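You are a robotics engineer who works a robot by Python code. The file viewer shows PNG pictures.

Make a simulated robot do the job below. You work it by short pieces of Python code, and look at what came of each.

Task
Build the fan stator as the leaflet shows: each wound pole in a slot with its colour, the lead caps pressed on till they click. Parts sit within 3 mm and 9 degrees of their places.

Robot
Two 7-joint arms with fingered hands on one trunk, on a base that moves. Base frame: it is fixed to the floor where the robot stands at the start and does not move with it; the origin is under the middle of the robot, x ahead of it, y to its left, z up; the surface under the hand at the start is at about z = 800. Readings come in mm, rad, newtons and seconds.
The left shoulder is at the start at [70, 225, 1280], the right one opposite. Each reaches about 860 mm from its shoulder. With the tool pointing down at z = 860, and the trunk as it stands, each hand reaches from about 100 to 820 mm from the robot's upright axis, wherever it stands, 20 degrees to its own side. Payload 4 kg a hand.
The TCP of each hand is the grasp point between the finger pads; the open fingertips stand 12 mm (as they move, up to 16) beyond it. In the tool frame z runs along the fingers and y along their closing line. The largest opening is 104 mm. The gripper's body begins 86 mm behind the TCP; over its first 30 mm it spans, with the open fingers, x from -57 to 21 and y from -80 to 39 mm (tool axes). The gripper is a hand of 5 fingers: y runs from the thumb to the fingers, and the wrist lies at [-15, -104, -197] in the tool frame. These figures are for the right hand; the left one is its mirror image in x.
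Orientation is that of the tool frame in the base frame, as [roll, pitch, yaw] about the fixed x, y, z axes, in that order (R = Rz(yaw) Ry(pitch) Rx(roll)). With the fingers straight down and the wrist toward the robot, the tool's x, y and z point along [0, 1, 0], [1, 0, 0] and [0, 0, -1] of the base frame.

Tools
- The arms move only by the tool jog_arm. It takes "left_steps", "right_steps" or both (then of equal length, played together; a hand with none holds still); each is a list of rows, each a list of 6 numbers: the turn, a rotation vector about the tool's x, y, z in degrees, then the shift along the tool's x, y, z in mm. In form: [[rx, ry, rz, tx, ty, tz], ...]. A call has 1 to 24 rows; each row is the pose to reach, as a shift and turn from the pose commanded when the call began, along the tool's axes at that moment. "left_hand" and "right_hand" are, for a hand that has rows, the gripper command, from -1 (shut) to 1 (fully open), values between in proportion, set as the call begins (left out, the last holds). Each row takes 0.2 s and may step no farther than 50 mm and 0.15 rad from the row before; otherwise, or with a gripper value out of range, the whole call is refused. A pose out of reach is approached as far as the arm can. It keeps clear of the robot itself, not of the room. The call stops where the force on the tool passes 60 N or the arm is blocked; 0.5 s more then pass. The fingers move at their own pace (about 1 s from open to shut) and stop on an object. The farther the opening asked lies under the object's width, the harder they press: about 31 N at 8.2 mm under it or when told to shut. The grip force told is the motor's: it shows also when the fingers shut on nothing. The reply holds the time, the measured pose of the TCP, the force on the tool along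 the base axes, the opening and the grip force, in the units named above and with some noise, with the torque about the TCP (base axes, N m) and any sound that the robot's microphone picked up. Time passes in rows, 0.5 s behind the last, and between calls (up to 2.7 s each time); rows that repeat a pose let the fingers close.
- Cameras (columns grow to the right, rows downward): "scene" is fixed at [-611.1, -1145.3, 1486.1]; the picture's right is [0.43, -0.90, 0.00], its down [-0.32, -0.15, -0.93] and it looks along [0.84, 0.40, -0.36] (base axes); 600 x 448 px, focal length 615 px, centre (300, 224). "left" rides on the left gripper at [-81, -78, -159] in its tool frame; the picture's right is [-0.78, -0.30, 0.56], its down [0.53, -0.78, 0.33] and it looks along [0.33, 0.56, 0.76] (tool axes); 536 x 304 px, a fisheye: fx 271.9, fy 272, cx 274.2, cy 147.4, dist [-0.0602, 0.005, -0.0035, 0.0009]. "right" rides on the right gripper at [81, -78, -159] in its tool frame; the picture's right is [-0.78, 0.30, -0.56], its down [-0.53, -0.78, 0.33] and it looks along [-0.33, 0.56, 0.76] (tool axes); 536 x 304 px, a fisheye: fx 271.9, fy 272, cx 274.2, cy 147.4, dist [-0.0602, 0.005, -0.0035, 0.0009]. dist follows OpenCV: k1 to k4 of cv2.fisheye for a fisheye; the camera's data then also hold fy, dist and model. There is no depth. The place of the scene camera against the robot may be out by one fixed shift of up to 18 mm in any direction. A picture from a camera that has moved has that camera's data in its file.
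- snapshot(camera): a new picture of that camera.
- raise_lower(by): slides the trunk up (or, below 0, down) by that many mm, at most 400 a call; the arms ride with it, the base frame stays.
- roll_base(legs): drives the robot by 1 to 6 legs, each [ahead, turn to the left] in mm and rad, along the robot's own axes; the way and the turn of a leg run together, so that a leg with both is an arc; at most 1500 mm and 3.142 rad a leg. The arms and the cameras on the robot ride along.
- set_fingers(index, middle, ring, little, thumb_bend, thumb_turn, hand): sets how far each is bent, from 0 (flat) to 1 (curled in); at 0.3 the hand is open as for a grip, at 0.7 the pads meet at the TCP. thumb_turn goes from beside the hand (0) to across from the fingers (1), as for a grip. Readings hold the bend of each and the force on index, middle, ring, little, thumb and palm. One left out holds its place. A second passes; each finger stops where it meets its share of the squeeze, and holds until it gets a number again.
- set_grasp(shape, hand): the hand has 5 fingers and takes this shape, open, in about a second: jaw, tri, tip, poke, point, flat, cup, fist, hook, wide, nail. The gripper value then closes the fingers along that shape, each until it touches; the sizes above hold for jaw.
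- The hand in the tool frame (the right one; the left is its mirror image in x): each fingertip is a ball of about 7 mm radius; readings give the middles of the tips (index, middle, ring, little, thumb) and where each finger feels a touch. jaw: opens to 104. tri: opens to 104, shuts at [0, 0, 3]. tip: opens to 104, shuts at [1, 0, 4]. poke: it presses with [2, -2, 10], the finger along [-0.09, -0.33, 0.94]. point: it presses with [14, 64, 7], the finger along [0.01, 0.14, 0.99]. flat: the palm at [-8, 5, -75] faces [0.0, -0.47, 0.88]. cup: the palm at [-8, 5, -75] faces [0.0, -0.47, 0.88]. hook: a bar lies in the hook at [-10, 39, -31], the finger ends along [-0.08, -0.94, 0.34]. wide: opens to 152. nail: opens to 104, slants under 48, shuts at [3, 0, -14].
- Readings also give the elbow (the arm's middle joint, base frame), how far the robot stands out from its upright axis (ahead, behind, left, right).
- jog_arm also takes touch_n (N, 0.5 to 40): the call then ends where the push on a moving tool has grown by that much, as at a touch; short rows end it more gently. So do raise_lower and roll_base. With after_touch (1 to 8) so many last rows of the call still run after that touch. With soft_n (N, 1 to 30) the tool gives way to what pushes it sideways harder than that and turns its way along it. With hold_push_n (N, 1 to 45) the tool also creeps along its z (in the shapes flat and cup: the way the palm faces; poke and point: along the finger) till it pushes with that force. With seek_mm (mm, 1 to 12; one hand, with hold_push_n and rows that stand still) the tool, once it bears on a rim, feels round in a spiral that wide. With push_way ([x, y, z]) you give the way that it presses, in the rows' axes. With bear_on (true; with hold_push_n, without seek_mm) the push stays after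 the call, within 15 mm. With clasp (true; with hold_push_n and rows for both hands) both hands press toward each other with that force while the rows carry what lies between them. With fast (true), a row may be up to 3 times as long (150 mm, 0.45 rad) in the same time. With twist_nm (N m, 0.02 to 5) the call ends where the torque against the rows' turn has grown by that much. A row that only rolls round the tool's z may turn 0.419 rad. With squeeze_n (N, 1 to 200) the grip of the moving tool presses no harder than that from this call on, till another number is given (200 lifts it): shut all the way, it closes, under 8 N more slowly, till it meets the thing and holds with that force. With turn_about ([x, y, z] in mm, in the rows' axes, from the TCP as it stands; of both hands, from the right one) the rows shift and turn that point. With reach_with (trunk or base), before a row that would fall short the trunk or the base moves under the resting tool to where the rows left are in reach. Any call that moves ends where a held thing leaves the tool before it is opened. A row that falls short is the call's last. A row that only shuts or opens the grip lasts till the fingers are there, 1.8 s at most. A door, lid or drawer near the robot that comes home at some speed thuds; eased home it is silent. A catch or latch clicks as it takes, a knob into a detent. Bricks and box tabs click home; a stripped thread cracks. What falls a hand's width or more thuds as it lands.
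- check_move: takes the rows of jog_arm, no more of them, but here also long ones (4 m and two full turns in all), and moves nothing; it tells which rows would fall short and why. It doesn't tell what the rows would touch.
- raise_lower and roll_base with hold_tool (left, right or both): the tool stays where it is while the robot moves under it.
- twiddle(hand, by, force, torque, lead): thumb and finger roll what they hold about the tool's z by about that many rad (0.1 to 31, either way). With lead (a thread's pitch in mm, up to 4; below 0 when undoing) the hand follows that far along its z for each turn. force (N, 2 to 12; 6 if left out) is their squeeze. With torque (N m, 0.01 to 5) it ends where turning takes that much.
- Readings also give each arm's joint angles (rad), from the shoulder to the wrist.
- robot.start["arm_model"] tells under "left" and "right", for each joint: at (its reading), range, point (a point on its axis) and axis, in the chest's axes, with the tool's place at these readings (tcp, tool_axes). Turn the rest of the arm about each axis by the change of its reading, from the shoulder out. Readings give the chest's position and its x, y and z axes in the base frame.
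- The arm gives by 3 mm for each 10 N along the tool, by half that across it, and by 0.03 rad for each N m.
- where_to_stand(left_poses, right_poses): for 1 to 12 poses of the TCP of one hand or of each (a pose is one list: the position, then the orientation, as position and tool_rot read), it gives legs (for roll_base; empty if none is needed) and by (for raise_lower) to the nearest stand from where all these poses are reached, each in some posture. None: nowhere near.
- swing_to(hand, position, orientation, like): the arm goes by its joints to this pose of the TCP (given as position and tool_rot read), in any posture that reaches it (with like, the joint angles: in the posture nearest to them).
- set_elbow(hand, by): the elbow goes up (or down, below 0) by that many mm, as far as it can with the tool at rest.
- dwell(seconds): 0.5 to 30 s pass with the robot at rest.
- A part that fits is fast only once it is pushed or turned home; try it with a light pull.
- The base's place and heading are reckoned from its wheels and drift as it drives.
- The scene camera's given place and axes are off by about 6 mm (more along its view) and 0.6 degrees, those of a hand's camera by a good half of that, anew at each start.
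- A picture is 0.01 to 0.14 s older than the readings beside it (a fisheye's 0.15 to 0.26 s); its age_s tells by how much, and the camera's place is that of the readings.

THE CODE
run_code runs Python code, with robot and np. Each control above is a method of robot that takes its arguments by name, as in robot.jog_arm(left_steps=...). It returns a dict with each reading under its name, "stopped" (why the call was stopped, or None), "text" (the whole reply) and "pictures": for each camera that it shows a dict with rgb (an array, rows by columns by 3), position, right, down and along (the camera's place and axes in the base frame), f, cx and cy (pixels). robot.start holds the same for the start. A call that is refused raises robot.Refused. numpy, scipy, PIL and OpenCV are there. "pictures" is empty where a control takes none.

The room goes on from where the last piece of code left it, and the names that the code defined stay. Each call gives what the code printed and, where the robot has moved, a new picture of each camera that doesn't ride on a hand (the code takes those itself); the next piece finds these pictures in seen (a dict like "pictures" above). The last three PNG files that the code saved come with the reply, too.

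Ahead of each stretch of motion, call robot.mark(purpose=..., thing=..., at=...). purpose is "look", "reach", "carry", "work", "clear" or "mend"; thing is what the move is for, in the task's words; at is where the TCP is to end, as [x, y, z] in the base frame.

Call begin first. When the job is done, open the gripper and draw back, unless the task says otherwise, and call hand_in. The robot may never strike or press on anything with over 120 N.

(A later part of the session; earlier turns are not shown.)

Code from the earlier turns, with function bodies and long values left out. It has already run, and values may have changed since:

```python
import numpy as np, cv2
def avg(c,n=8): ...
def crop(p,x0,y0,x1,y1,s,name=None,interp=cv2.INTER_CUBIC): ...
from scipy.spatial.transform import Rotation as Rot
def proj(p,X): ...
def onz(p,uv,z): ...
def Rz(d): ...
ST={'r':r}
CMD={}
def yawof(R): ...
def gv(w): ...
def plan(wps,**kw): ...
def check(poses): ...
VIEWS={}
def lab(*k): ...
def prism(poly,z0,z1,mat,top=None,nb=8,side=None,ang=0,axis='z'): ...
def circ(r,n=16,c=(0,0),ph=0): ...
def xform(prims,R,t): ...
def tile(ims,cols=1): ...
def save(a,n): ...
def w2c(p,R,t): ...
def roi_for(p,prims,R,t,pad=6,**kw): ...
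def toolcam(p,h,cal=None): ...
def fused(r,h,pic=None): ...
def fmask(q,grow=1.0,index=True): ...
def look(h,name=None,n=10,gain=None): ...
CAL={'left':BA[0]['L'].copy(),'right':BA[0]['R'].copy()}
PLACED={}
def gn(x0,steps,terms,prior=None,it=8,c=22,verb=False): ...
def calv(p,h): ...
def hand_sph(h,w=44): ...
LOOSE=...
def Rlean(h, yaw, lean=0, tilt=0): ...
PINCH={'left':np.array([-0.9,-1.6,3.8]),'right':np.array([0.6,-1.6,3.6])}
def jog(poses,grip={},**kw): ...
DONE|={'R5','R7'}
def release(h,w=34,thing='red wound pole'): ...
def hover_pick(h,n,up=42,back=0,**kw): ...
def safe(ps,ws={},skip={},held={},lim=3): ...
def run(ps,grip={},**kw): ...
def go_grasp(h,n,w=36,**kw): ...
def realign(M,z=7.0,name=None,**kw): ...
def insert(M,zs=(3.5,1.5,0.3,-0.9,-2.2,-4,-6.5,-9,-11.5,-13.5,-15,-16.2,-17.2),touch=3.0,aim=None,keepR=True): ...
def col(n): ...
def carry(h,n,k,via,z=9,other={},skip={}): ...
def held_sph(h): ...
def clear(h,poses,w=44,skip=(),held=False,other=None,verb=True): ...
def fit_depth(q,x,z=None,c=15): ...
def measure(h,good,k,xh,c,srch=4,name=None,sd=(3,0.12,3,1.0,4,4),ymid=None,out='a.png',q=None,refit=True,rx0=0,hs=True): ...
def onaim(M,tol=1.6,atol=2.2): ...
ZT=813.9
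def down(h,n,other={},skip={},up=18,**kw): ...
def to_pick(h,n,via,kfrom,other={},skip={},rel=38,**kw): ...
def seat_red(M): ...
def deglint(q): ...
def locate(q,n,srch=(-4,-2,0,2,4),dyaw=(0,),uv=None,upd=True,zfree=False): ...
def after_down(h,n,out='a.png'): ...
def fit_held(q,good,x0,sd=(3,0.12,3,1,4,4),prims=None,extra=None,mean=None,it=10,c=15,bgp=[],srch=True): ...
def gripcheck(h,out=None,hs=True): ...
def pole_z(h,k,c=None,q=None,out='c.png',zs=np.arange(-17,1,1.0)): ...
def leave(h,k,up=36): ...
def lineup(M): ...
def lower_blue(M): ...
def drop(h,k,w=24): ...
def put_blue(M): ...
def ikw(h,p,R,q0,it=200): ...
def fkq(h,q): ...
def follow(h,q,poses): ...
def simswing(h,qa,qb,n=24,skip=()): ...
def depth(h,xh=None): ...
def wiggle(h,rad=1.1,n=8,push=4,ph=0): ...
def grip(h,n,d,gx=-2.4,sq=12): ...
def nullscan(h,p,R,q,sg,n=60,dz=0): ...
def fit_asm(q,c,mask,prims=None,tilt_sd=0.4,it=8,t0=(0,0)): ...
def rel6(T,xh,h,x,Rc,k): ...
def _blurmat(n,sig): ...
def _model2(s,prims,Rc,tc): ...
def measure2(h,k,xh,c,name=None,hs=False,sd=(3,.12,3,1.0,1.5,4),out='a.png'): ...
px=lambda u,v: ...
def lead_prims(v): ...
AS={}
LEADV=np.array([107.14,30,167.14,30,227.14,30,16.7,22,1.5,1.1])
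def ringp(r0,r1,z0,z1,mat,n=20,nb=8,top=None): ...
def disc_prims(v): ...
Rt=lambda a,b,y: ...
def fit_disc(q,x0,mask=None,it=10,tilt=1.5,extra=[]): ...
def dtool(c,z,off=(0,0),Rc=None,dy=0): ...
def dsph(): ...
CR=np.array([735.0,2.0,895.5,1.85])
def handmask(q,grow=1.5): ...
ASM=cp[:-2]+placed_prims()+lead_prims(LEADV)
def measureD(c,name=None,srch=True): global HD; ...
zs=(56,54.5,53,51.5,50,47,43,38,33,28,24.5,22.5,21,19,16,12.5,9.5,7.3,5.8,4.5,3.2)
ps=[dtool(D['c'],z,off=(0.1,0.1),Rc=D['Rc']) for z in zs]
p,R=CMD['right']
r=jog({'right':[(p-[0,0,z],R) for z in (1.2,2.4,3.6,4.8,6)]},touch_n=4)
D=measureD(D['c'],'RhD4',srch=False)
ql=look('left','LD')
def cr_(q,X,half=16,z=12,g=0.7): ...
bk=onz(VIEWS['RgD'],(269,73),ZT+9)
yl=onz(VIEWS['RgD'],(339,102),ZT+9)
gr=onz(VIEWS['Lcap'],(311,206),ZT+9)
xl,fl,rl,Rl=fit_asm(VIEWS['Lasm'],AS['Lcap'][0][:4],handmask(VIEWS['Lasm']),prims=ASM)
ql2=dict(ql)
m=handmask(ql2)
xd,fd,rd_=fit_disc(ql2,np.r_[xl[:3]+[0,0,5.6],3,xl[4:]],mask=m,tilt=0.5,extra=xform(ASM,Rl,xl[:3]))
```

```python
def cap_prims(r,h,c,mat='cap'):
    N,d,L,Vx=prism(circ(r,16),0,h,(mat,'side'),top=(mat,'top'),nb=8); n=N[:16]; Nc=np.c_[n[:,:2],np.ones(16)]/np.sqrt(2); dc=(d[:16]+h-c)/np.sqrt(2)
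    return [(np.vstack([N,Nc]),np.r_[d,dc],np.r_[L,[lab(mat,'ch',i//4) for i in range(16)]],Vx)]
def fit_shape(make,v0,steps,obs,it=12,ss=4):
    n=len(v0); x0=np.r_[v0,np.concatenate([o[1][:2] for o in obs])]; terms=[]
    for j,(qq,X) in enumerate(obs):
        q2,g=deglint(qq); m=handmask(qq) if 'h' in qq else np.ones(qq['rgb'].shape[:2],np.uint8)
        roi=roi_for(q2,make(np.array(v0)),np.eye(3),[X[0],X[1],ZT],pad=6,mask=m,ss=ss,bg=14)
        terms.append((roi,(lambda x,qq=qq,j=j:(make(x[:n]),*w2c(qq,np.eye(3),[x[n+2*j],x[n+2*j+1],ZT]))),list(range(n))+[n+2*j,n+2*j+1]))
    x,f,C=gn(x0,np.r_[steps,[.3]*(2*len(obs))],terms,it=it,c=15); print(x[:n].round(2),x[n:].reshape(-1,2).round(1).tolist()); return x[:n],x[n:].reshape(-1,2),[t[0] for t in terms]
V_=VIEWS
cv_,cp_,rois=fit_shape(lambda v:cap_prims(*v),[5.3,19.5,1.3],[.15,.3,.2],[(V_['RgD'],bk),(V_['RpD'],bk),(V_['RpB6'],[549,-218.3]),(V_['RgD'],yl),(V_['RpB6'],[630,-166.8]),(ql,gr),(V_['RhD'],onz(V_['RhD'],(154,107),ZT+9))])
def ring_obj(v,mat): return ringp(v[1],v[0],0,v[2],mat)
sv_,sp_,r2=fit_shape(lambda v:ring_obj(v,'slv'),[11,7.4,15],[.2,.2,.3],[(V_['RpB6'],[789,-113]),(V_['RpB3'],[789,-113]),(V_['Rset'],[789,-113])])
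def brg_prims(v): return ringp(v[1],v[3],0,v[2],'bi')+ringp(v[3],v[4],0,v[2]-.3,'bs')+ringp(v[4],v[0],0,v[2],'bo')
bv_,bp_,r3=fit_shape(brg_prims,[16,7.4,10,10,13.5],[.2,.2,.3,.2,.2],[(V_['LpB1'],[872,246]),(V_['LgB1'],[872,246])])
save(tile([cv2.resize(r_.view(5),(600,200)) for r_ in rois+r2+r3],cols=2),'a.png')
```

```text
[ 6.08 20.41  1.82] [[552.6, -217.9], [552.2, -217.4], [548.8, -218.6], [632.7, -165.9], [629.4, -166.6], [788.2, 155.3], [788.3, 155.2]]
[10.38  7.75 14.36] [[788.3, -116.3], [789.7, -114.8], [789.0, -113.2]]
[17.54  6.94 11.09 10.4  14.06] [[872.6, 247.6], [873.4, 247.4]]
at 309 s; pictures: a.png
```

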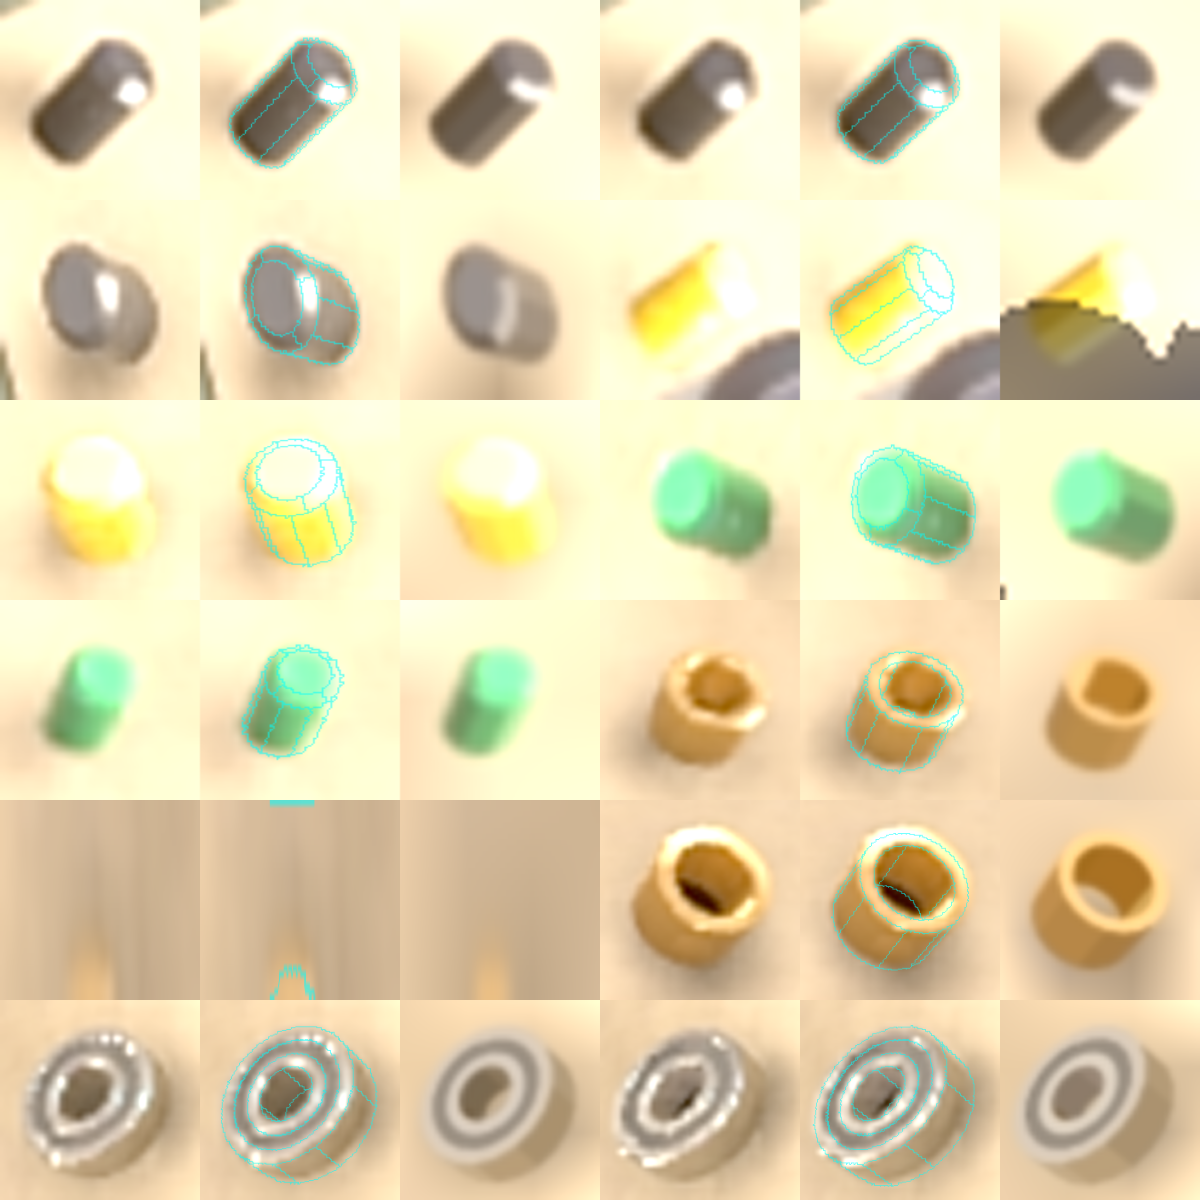

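```python
CAPV=(6.05,20.4,1.8); CAP={'black':np.array([551,-218.]),'yellow':np.array([631,-166.2]),'green':np.array([788.2,155.3])}; CL=15
LOOSE.update(black=(551,-218,835,6.5),yellow=(631,-166,835,6.5),green=(788,155,835,6.5),sleeve=(789,-115,829,11),bearing=(873,247,826,18))
def cap_grasp(h,n,yaw,g=5.5,up=0):
    R=Rlean(h,yaw,CL); return np.r_[CAP[n],ZT+CAPV[1]-g+up]-R@PINCH[h],R
p0,R0=CMD['right']; hr=cap_grasp('right','yellow',79,up=45); hl=cap_grasp('left','green',-21,up=36)
ps=plan({'right':[(p0+[0,0,58],R0),(np.array([700,-70,975.]),Rlean('right',45,6)),hr],'left':[hl]},rad=10)
print(check(ps).split('\n')[0]); clear('right',ps['right'][2:],34,other=ps['left'][2:],skip=('core',)); clear('left',ps['left'],28,other=ps['right']); print([p.round() for p,_ in ps['right'][:5]])
```

```text
every row is in reach
right clearance {'shaft': (1.8, 0, 0)}
left clearance {}
[array([736.,   3., 941.]), array([733.,  -2., 974.]), array([722., -25., 975.]), array([711., -47., 975.]), array([700., -70., 974.])]
at 309 s; pictures: scene
```

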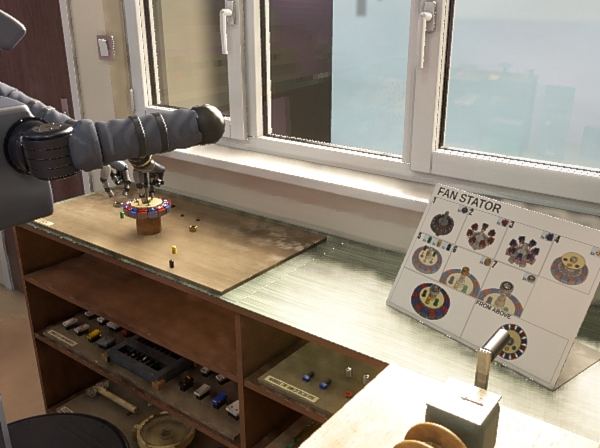

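```python
robot.mark(purpose='clear',thing='disc',at=(p0+[0,0,58]).round(1).tolist()); r=jog({'right':[CMD['right']]},grip={'right':gv(35)})
robot.mark(purpose='reach',thing='yellow lead cap',at=hr[0].round(1).tolist()); r=run(ps,grip={'left':gv(30)})
r=robot.set_grasp(shape='tip',hand='right'); ST['r']=r
def cap_locate(q,n,upd=True):
    pr=cap_prims(*CAPV); m=handmask(q,0.5); roi=roi_for(q,pr,np.eye(3),np.r_[CAP[n],ZT],pad=12,mask=m,ss=2,bg=30); best=None
    for dx in range(-6,7,2):
        for dy in range(-6,7,2):
            X=CAP[n]+[dx,dy]; roi.W=roi.m.copy(); roi.model(pr,*w2c(q,np.eye(3),np.r_[X,ZT])); f=roi.reweight(25)
            if best is None or f<best[0]: best=(f,X)
    roi=roi_for(q,pr,np.eye(3),np.r_[best[1],ZT],pad=6,mask=m,ss=4,bg=14)
    x,f,C=gn(best[1],[.25,.25],[(roi,lambda x:(pr,*w2c(q,np.eye(3),np.r_[x,ZT])),range(2))],c=15); print(n,x.round(2),'moved',(x-CAP[n]).round(1),'fit',round(f/roi.m.sum(),2))
    if upd: CAP[n]=x
    return roi
q=look('right','RpY'); r1=cap_locate(q,'yellow'); ql=look('left','LpG'); r2=cap_locate(ql,'green'); save(tile([r1.view(8),r2.view(8)]),'a.png')
save(np.vstack([np.clip(cv2.resize(v['rgb'],None,fx=1.7,fy=1.7),0,255).astype(np.uint8) for v in (q,ql)]),'c.png')
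```

```text
R at [735.5   3.7 914.9] d [-0.4  0.9 -1.5] dR [-0.04  0.09 -0.04] F [0.38, -0.4, 0.64] w 35.1 g 0.0
  t 310.2 stop None chest z 1167.8 
R at [ 630.5 -165.4  876.4] d [-0.4 -0.9 -1. ] dR [0.1  0.17 0.06] F [-0.1, 0.9, 0.1] w 35.4 g 0.1
L at [790.4 153.  869.4] d [ 0.7 -1.6  0.7] dR [ 0.08 -0.16 -0.12] F [0.1, 0.3, -0.9] w 29.1 g 0.0
  t 312.9 stop None chest z 1171.2 
yellow [ 631.82 -168.26] moved [ 0.8 -2.1] fit 0.66
green [786.71 154.19] moved [-1.5 -1.1] fit 0.44
at 314 s; pictures: scene, a.png, c.png
```

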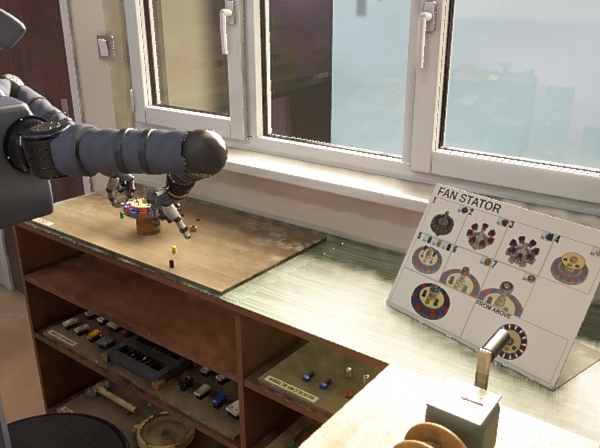

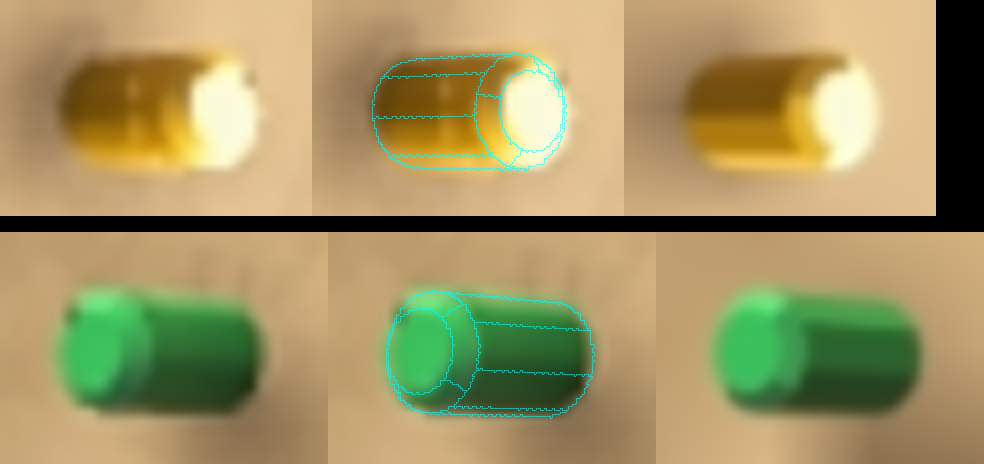

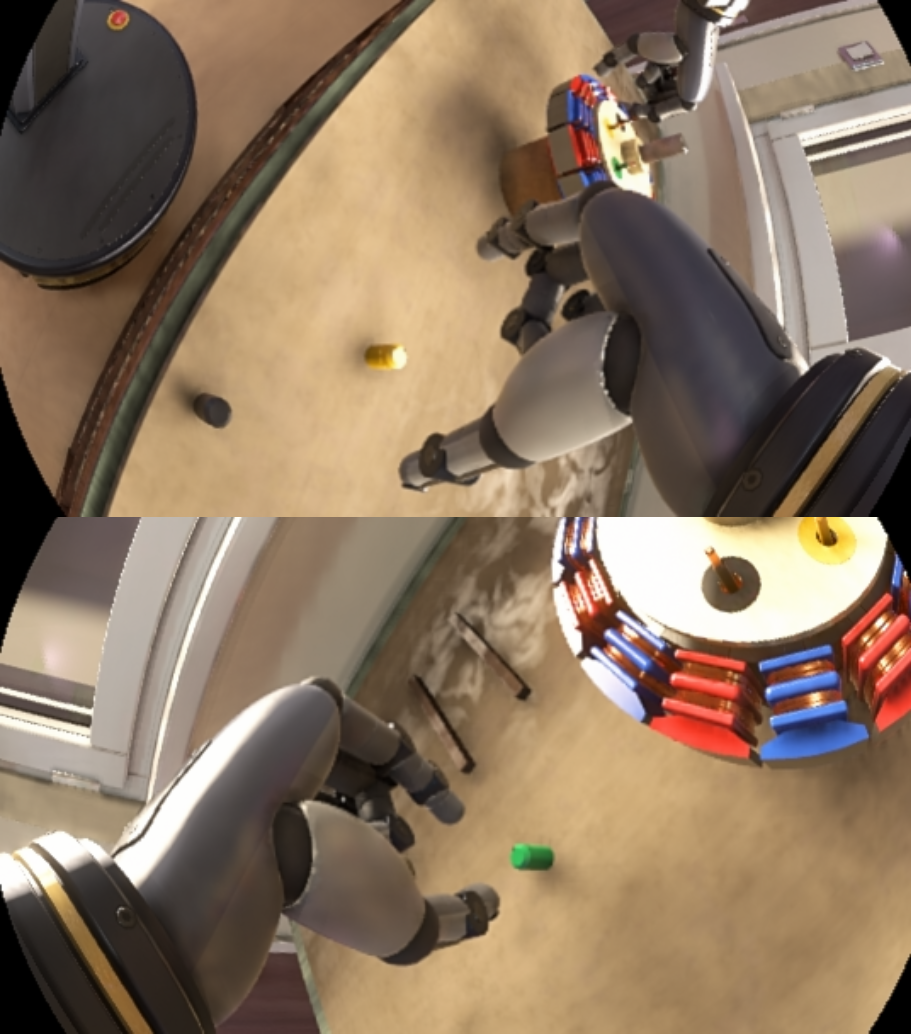

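```python
gr_=cap_grasp('right','yellow',79,g=5.8); gl_=cap_grasp('left','green',-21,g=6.5)
ps=plan({'right':[(gr_[0]+[0,0,16],gr_[1]),gr_],'left':[(gl_[0]+[0,0,16],gl_[1]),gl_]},vmax=12,rad=5)
def cap_in_pinch(q,n):
    h=q['h']; p,R=q['T']; P=p+R@PINCH[h]; d=Rz(yawof(R)).T@(np.r_[CAP[n],ZT+CAPV[1]]-P); print('  cap top from pinch: along y %.1f, across %.1f, up %.1f'%tuple(d)); return d
if safe(ps,skip={'right':('yellow',),'left':('green',)},ws={'right':28,'left':28}):
    robot.mark(purpose='reach',thing='green lead cap and yellow lead cap',at=gl_[0].round(1).tolist()); r=run(ps,grip={'right':gv(30)})
    q=look('right','RgY'); r1=cap_locate(q,'yellow'); dr=cap_in_pinch(q,'yellow'); ql=look('left','LgG'); r2=cap_locate(ql,'green'); dl=cap_in_pinch(ql,'green'); save(tile([r1.view(8),r2.view(8)]),'a.png')
    print(r['right_fingertips'][0],r['right_fingertips'][4],r['left_fingertips'][0],r['left_fingertips'][4])
```

```text
6 rows; every row is in reach
right clearance {'table': (7.9, 5, 0)}
left clearance {'table': (7.4, 5, 0)}
R at [ 631.  -165.3  833.2] d [-0.8  1.3  1. ] dR [0.11 0.17 0.1 ] F [0.2, 0.0, 0.2] w 31.0 g 0.0
L at [787.  153.9 832.2] d [-1.1  0.3  0.5] dR [ 0.09 -0.18 -0.15] F [-0.3, -0.1, 0.9] w 29.1 g 0.1
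  t 315.5 stop None chest z 1171.2 
yellow [ 632.53 -169.21] moved [ 0.7 -1. ] fit 0.73
  cap top from pinch: along y -1.2, across -1.2, up 5.5
green [787.47 153.6 ] moved [ 0.8 -0.6] fit 0.54
  cap top from pinch: along y 1.3, across -0.3, up 6.5
[1.4, 16.4, 3.2] [0.2, -20.1, 2.1] [0.6, 22.5, 4.2] [-0.1, -22.9, 3.2]
at 315 s; pictures: scene, a.png
```

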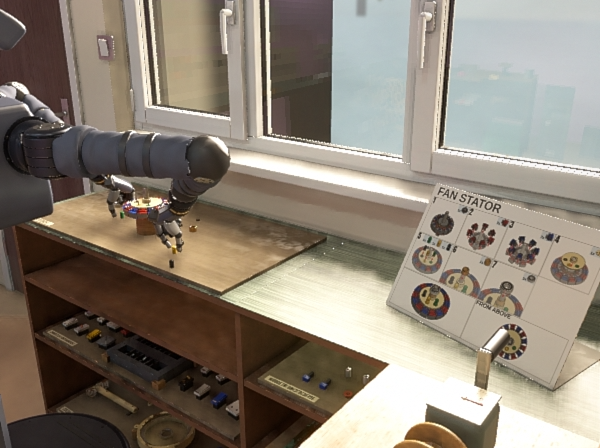

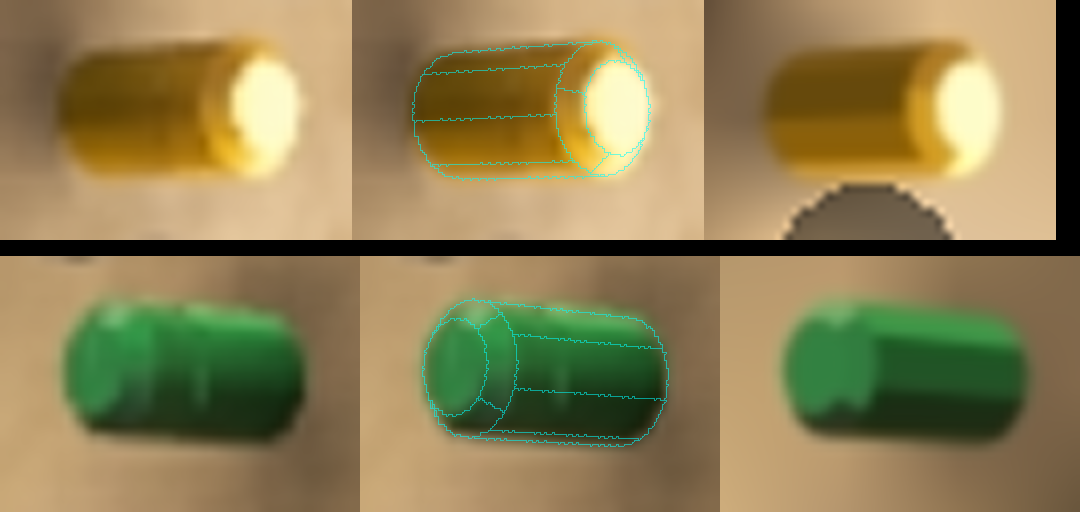

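```python
def cap_pose(x): R=Rot.from_rotvec(np.radians([x[3],x[4],0])).as_matrix()@np.diag([1,-1,-1.]); return R,np.array(x[:3])-R@[0,0,CAPV[1]-6]
def cap_from_world(q,n):
    p,R=q['T']; ax=R.T@[0,0,1.]; v=np.cross([0,0,-1.],ax); v=v/np.linalg.norm(v)*np.degrees(np.arccos(-ax[2])); return np.r_[R.T@(np.r_[CAP[n],ZT+CAPV[1]-6]-p),v[:2]]
HC={'right':cap_from_world(q,'yellow'),'left':cap_from_world(ql,'green')}; print(HC)
def fit_cap(q,x0,bg=[],srch=True,sd=(3,.15,3,2.5,2.5),yoff=None):
    h=q['h']; t=toolcam(q,h,CAL[h]); pr=cap_prims(*CAPV); I3=w2c(t,np.eye(3),np.zeros(3)); tips=np.array(q['r'][h+'_fingertips'])
    m=fmask(q,0.6,index=False); mi=fmask(q,0.3); x0=np.array(x0,float); ym=(tips[0,1]+tips[4,1])/2+(YC_[h] if yoff is None else yoff); x0[1]=ym
    if srch:
        roi=roi_for(t,pr,*cap_pose(x0),pad=8,mask=mi,ss=2,bg=20); best=None
        for dx in np.arange(-3.6,3.7,1.2):
            for dz in np.arange(-4.5,4.6,1.5):
                x=x0+[dx,0,dz,0,0]; roi.W=roi.m.copy(); roi.model(xform(pr,*cap_pose(x))+bg,*I3); f=roi.reweight(25)
                if best is None or f<best[0]: best=(f,x)
        x0=best[1]
    roi=roi_for(t,pr,*cap_pose(x0),pad=5,mask=m,ss=4,bg=12); roi.model(xform(pr,*cap_pose(x0)),*I3); cov=roi.cov.reshape(roi.h,roi.w); a,b,c,d=roi.box
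    roi.m=roi.m*((mi[b:d,a:c]>0)|(cv2.erode((cov>.5).astype(np.uint8),np.ones((2,2),np.uint8))>0)).ravel()
    x,f,C=gn(x0,[.25,.25,.3,1,1],[(roi,lambda x:(xform(pr,*cap_pose(x))+bg,*I3),range(5))],prior=lambda x:4*(x-x0)/np.array(sd),it=10,c=15)
    Rc,tc=cap_pose(x); tp=Rc.T@((tips[0]+tips[4])/2-tc); print(h,'cap',x.round(2),'tips',tips[0],tips[4],'pinch in cap: across %.1f, %.1f under the top'%(tp[0],CAPV[1]-tp[2]),'fit',round(f/roi.m.sum(),2)); return x,roi
YC_={'right':-0.6,'left':-0.6}
sr=Rz(79)@[-0.5,-1.0,0]; sl=Rz(-21)@[0.5,-0.2,0]; pr_,Rr=CMD['right']; pl_,Rl=CMD['left']
r=jog({'right':[(pr_+sr,Rr)],'left':[(pl_+sl,Rl)]},grip={'right':-1,'left':-1},squeeze_n=14)
if min(r['right_grip_force'],r['left_grip_force'])<12: r=jog({'right':[CMD['right']],'left':[CMD['left']]},grip={'right':-1,'left':-1})
print(r.get('right_touch'),r.get('left_touch'),r['right_finger forces'],r['left_finger forces'])
q=look('right','RgY2'); ql=look('left','LgG2'); HC['right'],r1=fit_cap(q,HC['right']); HC['left'],r2=fit_cap(ql,HC['left']); save(tile([r1.view(8),r2.view(8)]),'a.png')
save(tile([cr_(q,q['T'][0],28,10),cr_(ql,ql['T'][0],28,10)],cols=2),'b.png')
```

```text
{'right': array([-0.40394807, -2.78296558,  4.38932195,  0.05314026, 14.87737878]), 'left': array([ -1.05844323,  -0.25685747,   3.2101982 ,   0.08481322, -15.10816669])}
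R at [ 632.4 -167.2  832.6] d [-0.1 -0.3  0.1] dR [-0.    0.02  0.03] F [-0.1, 0.4, -0.2] w 14.3 g 0.0
L at [787.2 153.2 832.7] d [-1.  -0.1  1. ] dR [ 0.04  0.01 -0.06] F [0.0, 0.1, -0.1] w 12.5 g 0.1
  t 316.2 stop None chest z 1171.2 
R at [ 632.2 -167.1  832.7] d [-0.2 -0.2  0.2] dR [ 0.01  0.05 -0.02] F [0.0, 0.07, 0.39] w 7.8 g 13.4
L at [787.1 153.3 832.7] d [-1. -0.  1.] dR [ 0.03  0.   -0.06] F [-0.03, -0.33, 0.19] w 7.6 g 8.4
  t 316.9 stop None chest z 1171.2 
[[3.1, 4.2, 2.5], None, None, None, [1.8, -7.1, 2.8]] [[0.3, 3.9, 4.1], None, None, None, [3.1, -7.8, 3.3]] [10.5, 0.2, 0.0, 0.1, 10.4, 0.1] [12.0, 0.0, 0.1, 0.0, 11.2, 0.0]
right cap [ 2.28 -2.5   2.99  0.66 15.21] tips [1.4 8.2 3.9] [  0.3 -12.    2.8] pinch in cap: across -1.5, 6.0 under the top fit 0.74
left cap [  1.29  -3.26   5.24   1.34 -15.77] tips [-0.7  8.   3.8] [  0.8 -13.3   1.7] pinch in cap: across -1.9, 3.9 under the top fit 0.65
at 317 s; pictures: scene, a.png, b.png
```

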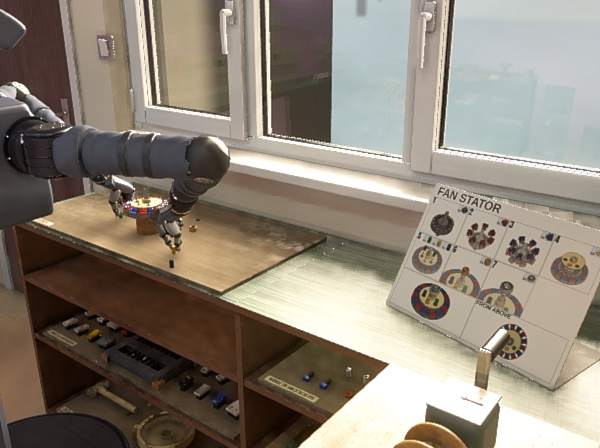

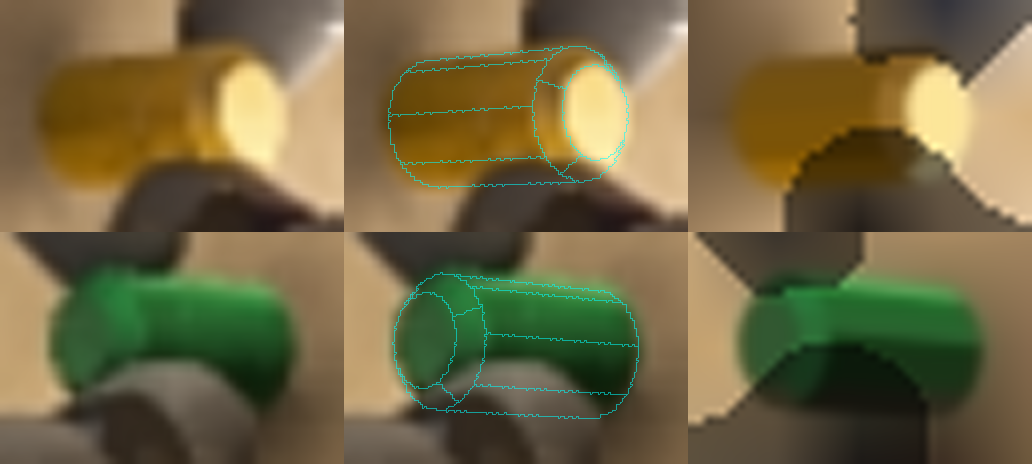

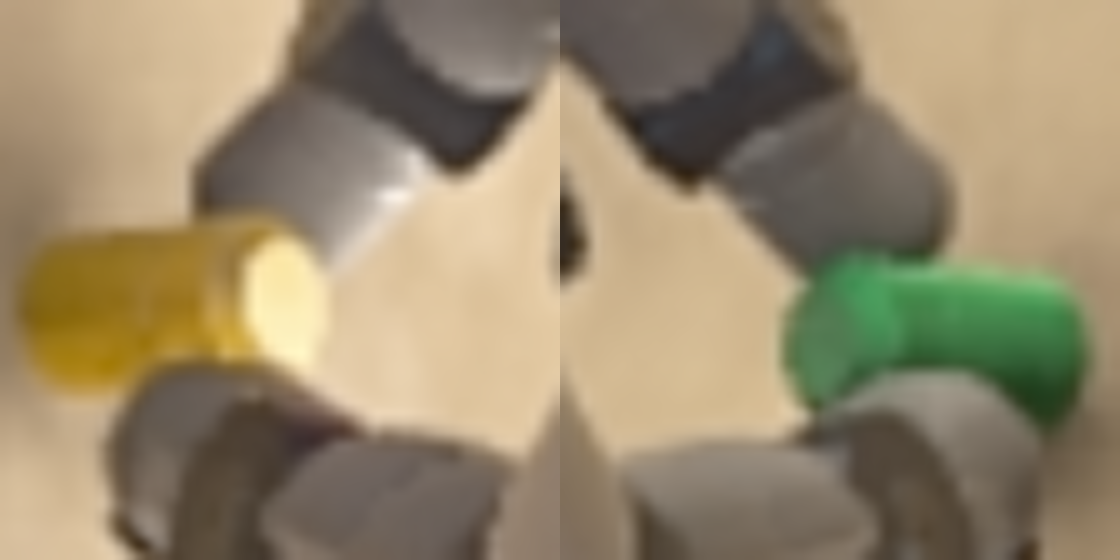

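```python
DONE|={'green','yellow'}; LI={'black':0,'yellow':1,'green':2}; CAPPED={}
def leadxy(n): return Rz(LEADV[2*LI[n]])@[30,0,0]
def ctool(h,n,c,z,yaw,off=(0,0),Rc=None):
    Rc=Rz(c[3]) if Rc is None else Rc; Rh,th=cap_pose(HC[h]); R0=Rc@Rz(-c[3])@Rlean(h,yaw,CL); ax=R0@Rh[:,2]; v=np.cross(ax,Rc[:,2]); R=Rot.from_rotvec(v).as_matrix()@R0
    return c[:3]+Rc@(leadxy(n)+[off[0],off[1],z])-R@th,R
def csph(h):
    Rh,th=cap_pose(HC[h]); return np.c_[np.array([[0,0,6.],[0,0,14]])@Rh.T+th,[6,6]]
def clear2(h,ps,w=12,held=True,other=None,n=None):
    S=np.vstack([hand_sph(h,w),csph(h)]) if held else hand_sph(h,w); res={}
    obs={'shaft':((0,0),7,54),'hub':((0,0),13,21),'disc':((0,0),69,8.2)}
    for k in LI:
        if k!=n: obs[k]=(leadxy(k)[:2],6 if k in CAPPED else 1.5,29 if k in CAPPED else 22)
    pp_=[CMD[h]]+list(ps); pp_=[(a[0]+(b[0]-a[0])*s,b[1]) for a,b in zip(pp_[:-1],pp_[1:]) for s in (.33,.66,1)]
    for i,(p,R) in enumerate(pp_):
        C=(p+S[:,:3]@R.T-CR[:3])@Rz(CR[3])
        for k,(c,R_,z1) in obs.items():
            a=np.hypot(C[:,0]-c[0],C[:,1]-c[1])-R_; b=C[:,2]-z1; d=np.where((a>0)&(b>0),np.hypot(a,b),np.maximum(a,b))-S[:,3]; j=d.argmin()
            if k not in res or d[j]<res[k][0]: res[k]=(round(float(d[j]),1),i//3,int(j))
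    o=clear(h,ps,w,held=csph(h) if held else False,other=other,skip=('shaft','core','lead')+tuple(PLACED),verb=False); res.update({k:v for k,v in o.items() if v[0]<30 and k!='table'})
    print(h,{k:v for k,v in sorted(res.items(),key=lambda t:t[1][0]) if v[0]<25}); return res
CR=np.array([734.5,3.0,894.5,1.8]); p0,R0=CMD['left']; hv=ctool('left','green',CR,30,-21)
ps=plan({'left':[(p0+[0,0,50],R0),(np.array([770,110,960.]),R0),(np.array([730,10,985.]),R0),(hv[0]+[-4,-5,22],hv[1]),hv]},rad=12)
print(check(ps).split('\n')[0],hv[0]); clear2('left',ps['left'],n='green'); clear2('left',ps['left']+[ctool('left','green',CR,8.2,-21)],n='green');
```

```text
every row is in reach [716.77518312 -23.23979212 943.66581706]
left {'shaft': (9.3, 7, 24), 'hub': (16.7, 9, 24), 'disc': (21.8, 9, 24)}
left {'disc': (-0.0, 10, 24), 'shaft': (9.3, 7, 24), 'hub': (10.8, 10, 0), 'yellow': (18.2, 10, 15)}
at 317 s; pictures: scene
```

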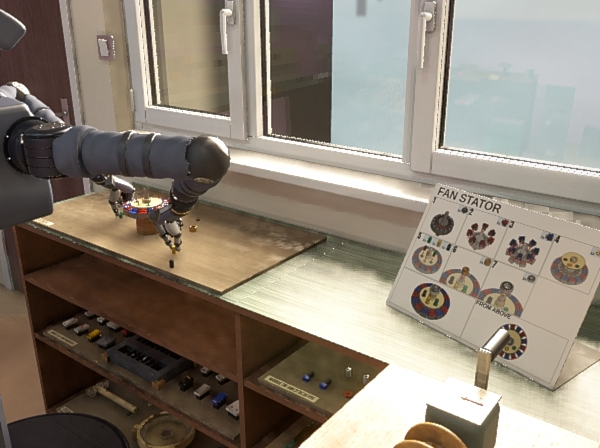

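```python
import inspect,time
q=look('left','LgG3'); q2=look('right','RgY3')
s=avg('scene',6)
save(tile([crop(q,0,0,536,304,1.7),crop(q2,0,0,536,304,1.7)],2),'a.png')
save(crop(s,150,60,480,330,4),'b.png')
print([p[0].round(0).tolist() for p in ps['left']]); print(CMD['left'][0],CMD['right'][0])
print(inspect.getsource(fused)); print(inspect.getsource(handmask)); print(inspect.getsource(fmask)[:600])
```

```text
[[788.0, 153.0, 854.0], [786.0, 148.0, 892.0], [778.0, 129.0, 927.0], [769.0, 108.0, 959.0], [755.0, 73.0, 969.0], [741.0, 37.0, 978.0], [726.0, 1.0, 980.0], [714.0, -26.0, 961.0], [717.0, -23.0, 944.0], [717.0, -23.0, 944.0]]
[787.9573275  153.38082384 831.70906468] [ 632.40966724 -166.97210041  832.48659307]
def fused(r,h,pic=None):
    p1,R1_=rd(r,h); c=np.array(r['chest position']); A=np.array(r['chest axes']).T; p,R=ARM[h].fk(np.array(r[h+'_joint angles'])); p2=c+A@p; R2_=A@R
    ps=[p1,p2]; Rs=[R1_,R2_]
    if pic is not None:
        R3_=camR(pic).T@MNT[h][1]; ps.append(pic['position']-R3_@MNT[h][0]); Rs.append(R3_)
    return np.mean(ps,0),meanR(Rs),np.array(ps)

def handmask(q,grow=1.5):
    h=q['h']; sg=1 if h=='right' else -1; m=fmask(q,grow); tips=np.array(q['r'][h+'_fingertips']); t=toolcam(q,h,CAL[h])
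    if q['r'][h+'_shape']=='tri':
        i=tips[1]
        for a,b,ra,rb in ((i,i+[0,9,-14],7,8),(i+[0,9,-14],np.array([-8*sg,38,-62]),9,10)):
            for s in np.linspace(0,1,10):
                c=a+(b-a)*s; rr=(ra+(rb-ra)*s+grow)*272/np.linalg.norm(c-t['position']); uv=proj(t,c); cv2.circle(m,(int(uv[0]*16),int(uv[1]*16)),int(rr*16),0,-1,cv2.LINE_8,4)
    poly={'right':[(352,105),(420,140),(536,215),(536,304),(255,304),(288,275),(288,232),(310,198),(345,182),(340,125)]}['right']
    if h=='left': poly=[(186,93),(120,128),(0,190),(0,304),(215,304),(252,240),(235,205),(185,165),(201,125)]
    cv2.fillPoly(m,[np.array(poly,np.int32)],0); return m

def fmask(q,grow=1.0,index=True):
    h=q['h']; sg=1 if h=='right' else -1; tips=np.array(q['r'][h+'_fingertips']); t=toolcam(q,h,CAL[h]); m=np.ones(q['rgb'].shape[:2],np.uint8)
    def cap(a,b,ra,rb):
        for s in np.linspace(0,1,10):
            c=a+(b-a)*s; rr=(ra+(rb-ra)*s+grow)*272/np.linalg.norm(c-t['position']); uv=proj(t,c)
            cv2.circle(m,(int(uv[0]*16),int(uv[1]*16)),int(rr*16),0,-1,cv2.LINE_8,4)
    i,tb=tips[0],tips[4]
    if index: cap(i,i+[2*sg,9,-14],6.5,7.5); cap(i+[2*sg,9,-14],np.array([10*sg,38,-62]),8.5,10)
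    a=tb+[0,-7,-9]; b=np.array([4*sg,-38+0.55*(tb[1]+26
at 317 s; pictures: a.png, b.png
```

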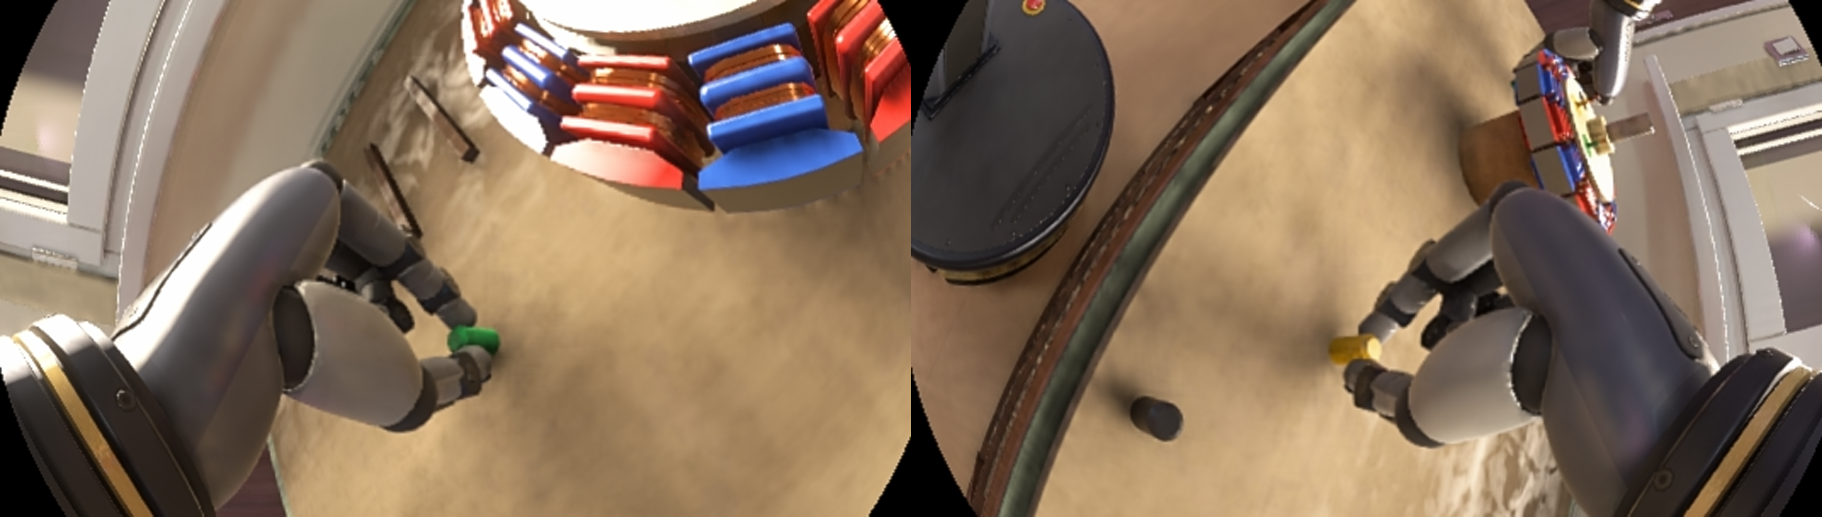

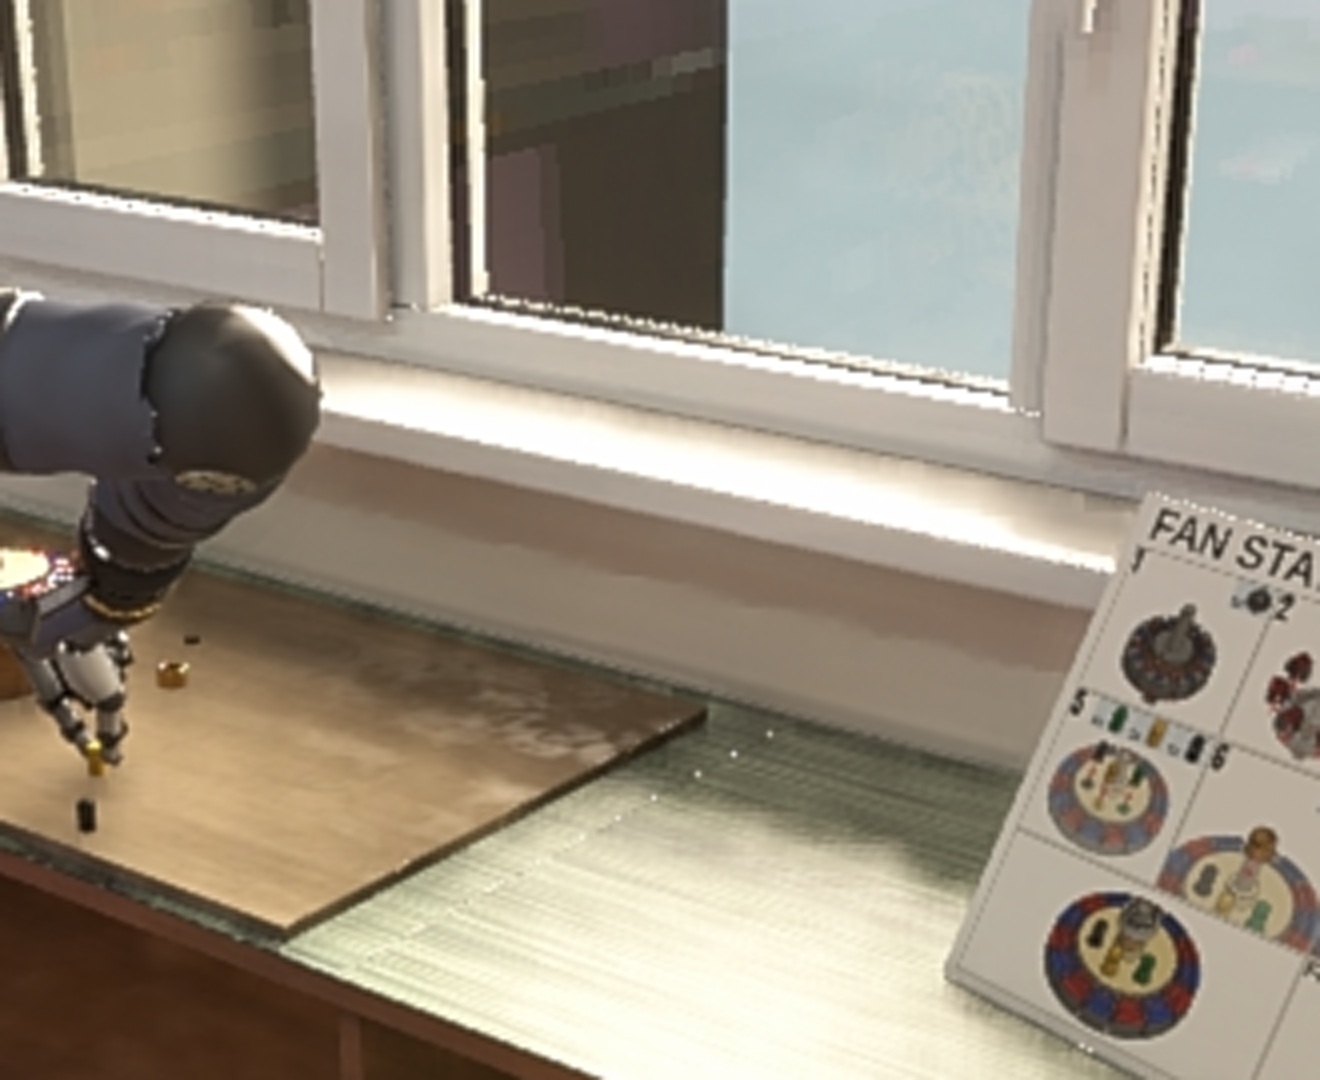

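```python
robot.mark(purpose='carry',thing='green lead cap',at=ctool('left','green',CR,8.5,-21)[0].round(0).tolist())
r=run(ps); DONE.append('green') if isinstance(DONE,list) else DONE.add('green')
print(LOOSE.keys(),DONE)
robot.dwell(0.5) if False else None
q=look('left','LhG'); q2=look('right','RhG')
save(tile([crop(q,0,0,536,304,1.7),crop(q2,0,0,536,304,1.7)],2),'a.png')
X=CR[:3]+Rz(CR[3])@(leadxy('green')+[0,0,26])
save(tile([cr_(q,X,36,12),cr_(q2,X,36,12)],2),'b.png')
```

```text
L at [716.9 -22.9 944.7] d [0.2 0.3 1. ] dR [-0.17  0.42  0.41] F [-0.6, -0.4, 0.2] w 7.1 g 6.5
  t 319.2 stop None chest z 1167.1 
dict_keys(['green', 'yellow', 'black', 'sleeve', 'bearing', 'disc']) {'B3', 'R7', 'B2', 'R3', 'R6', 'R4', 'yellow', 'B5', 'green', 'R5', 'B4', 'B6', 'R2', 'B1', 'disc', 'B7', 'R1'}
at 319 s; pictures: scene, a.png, b.png
```

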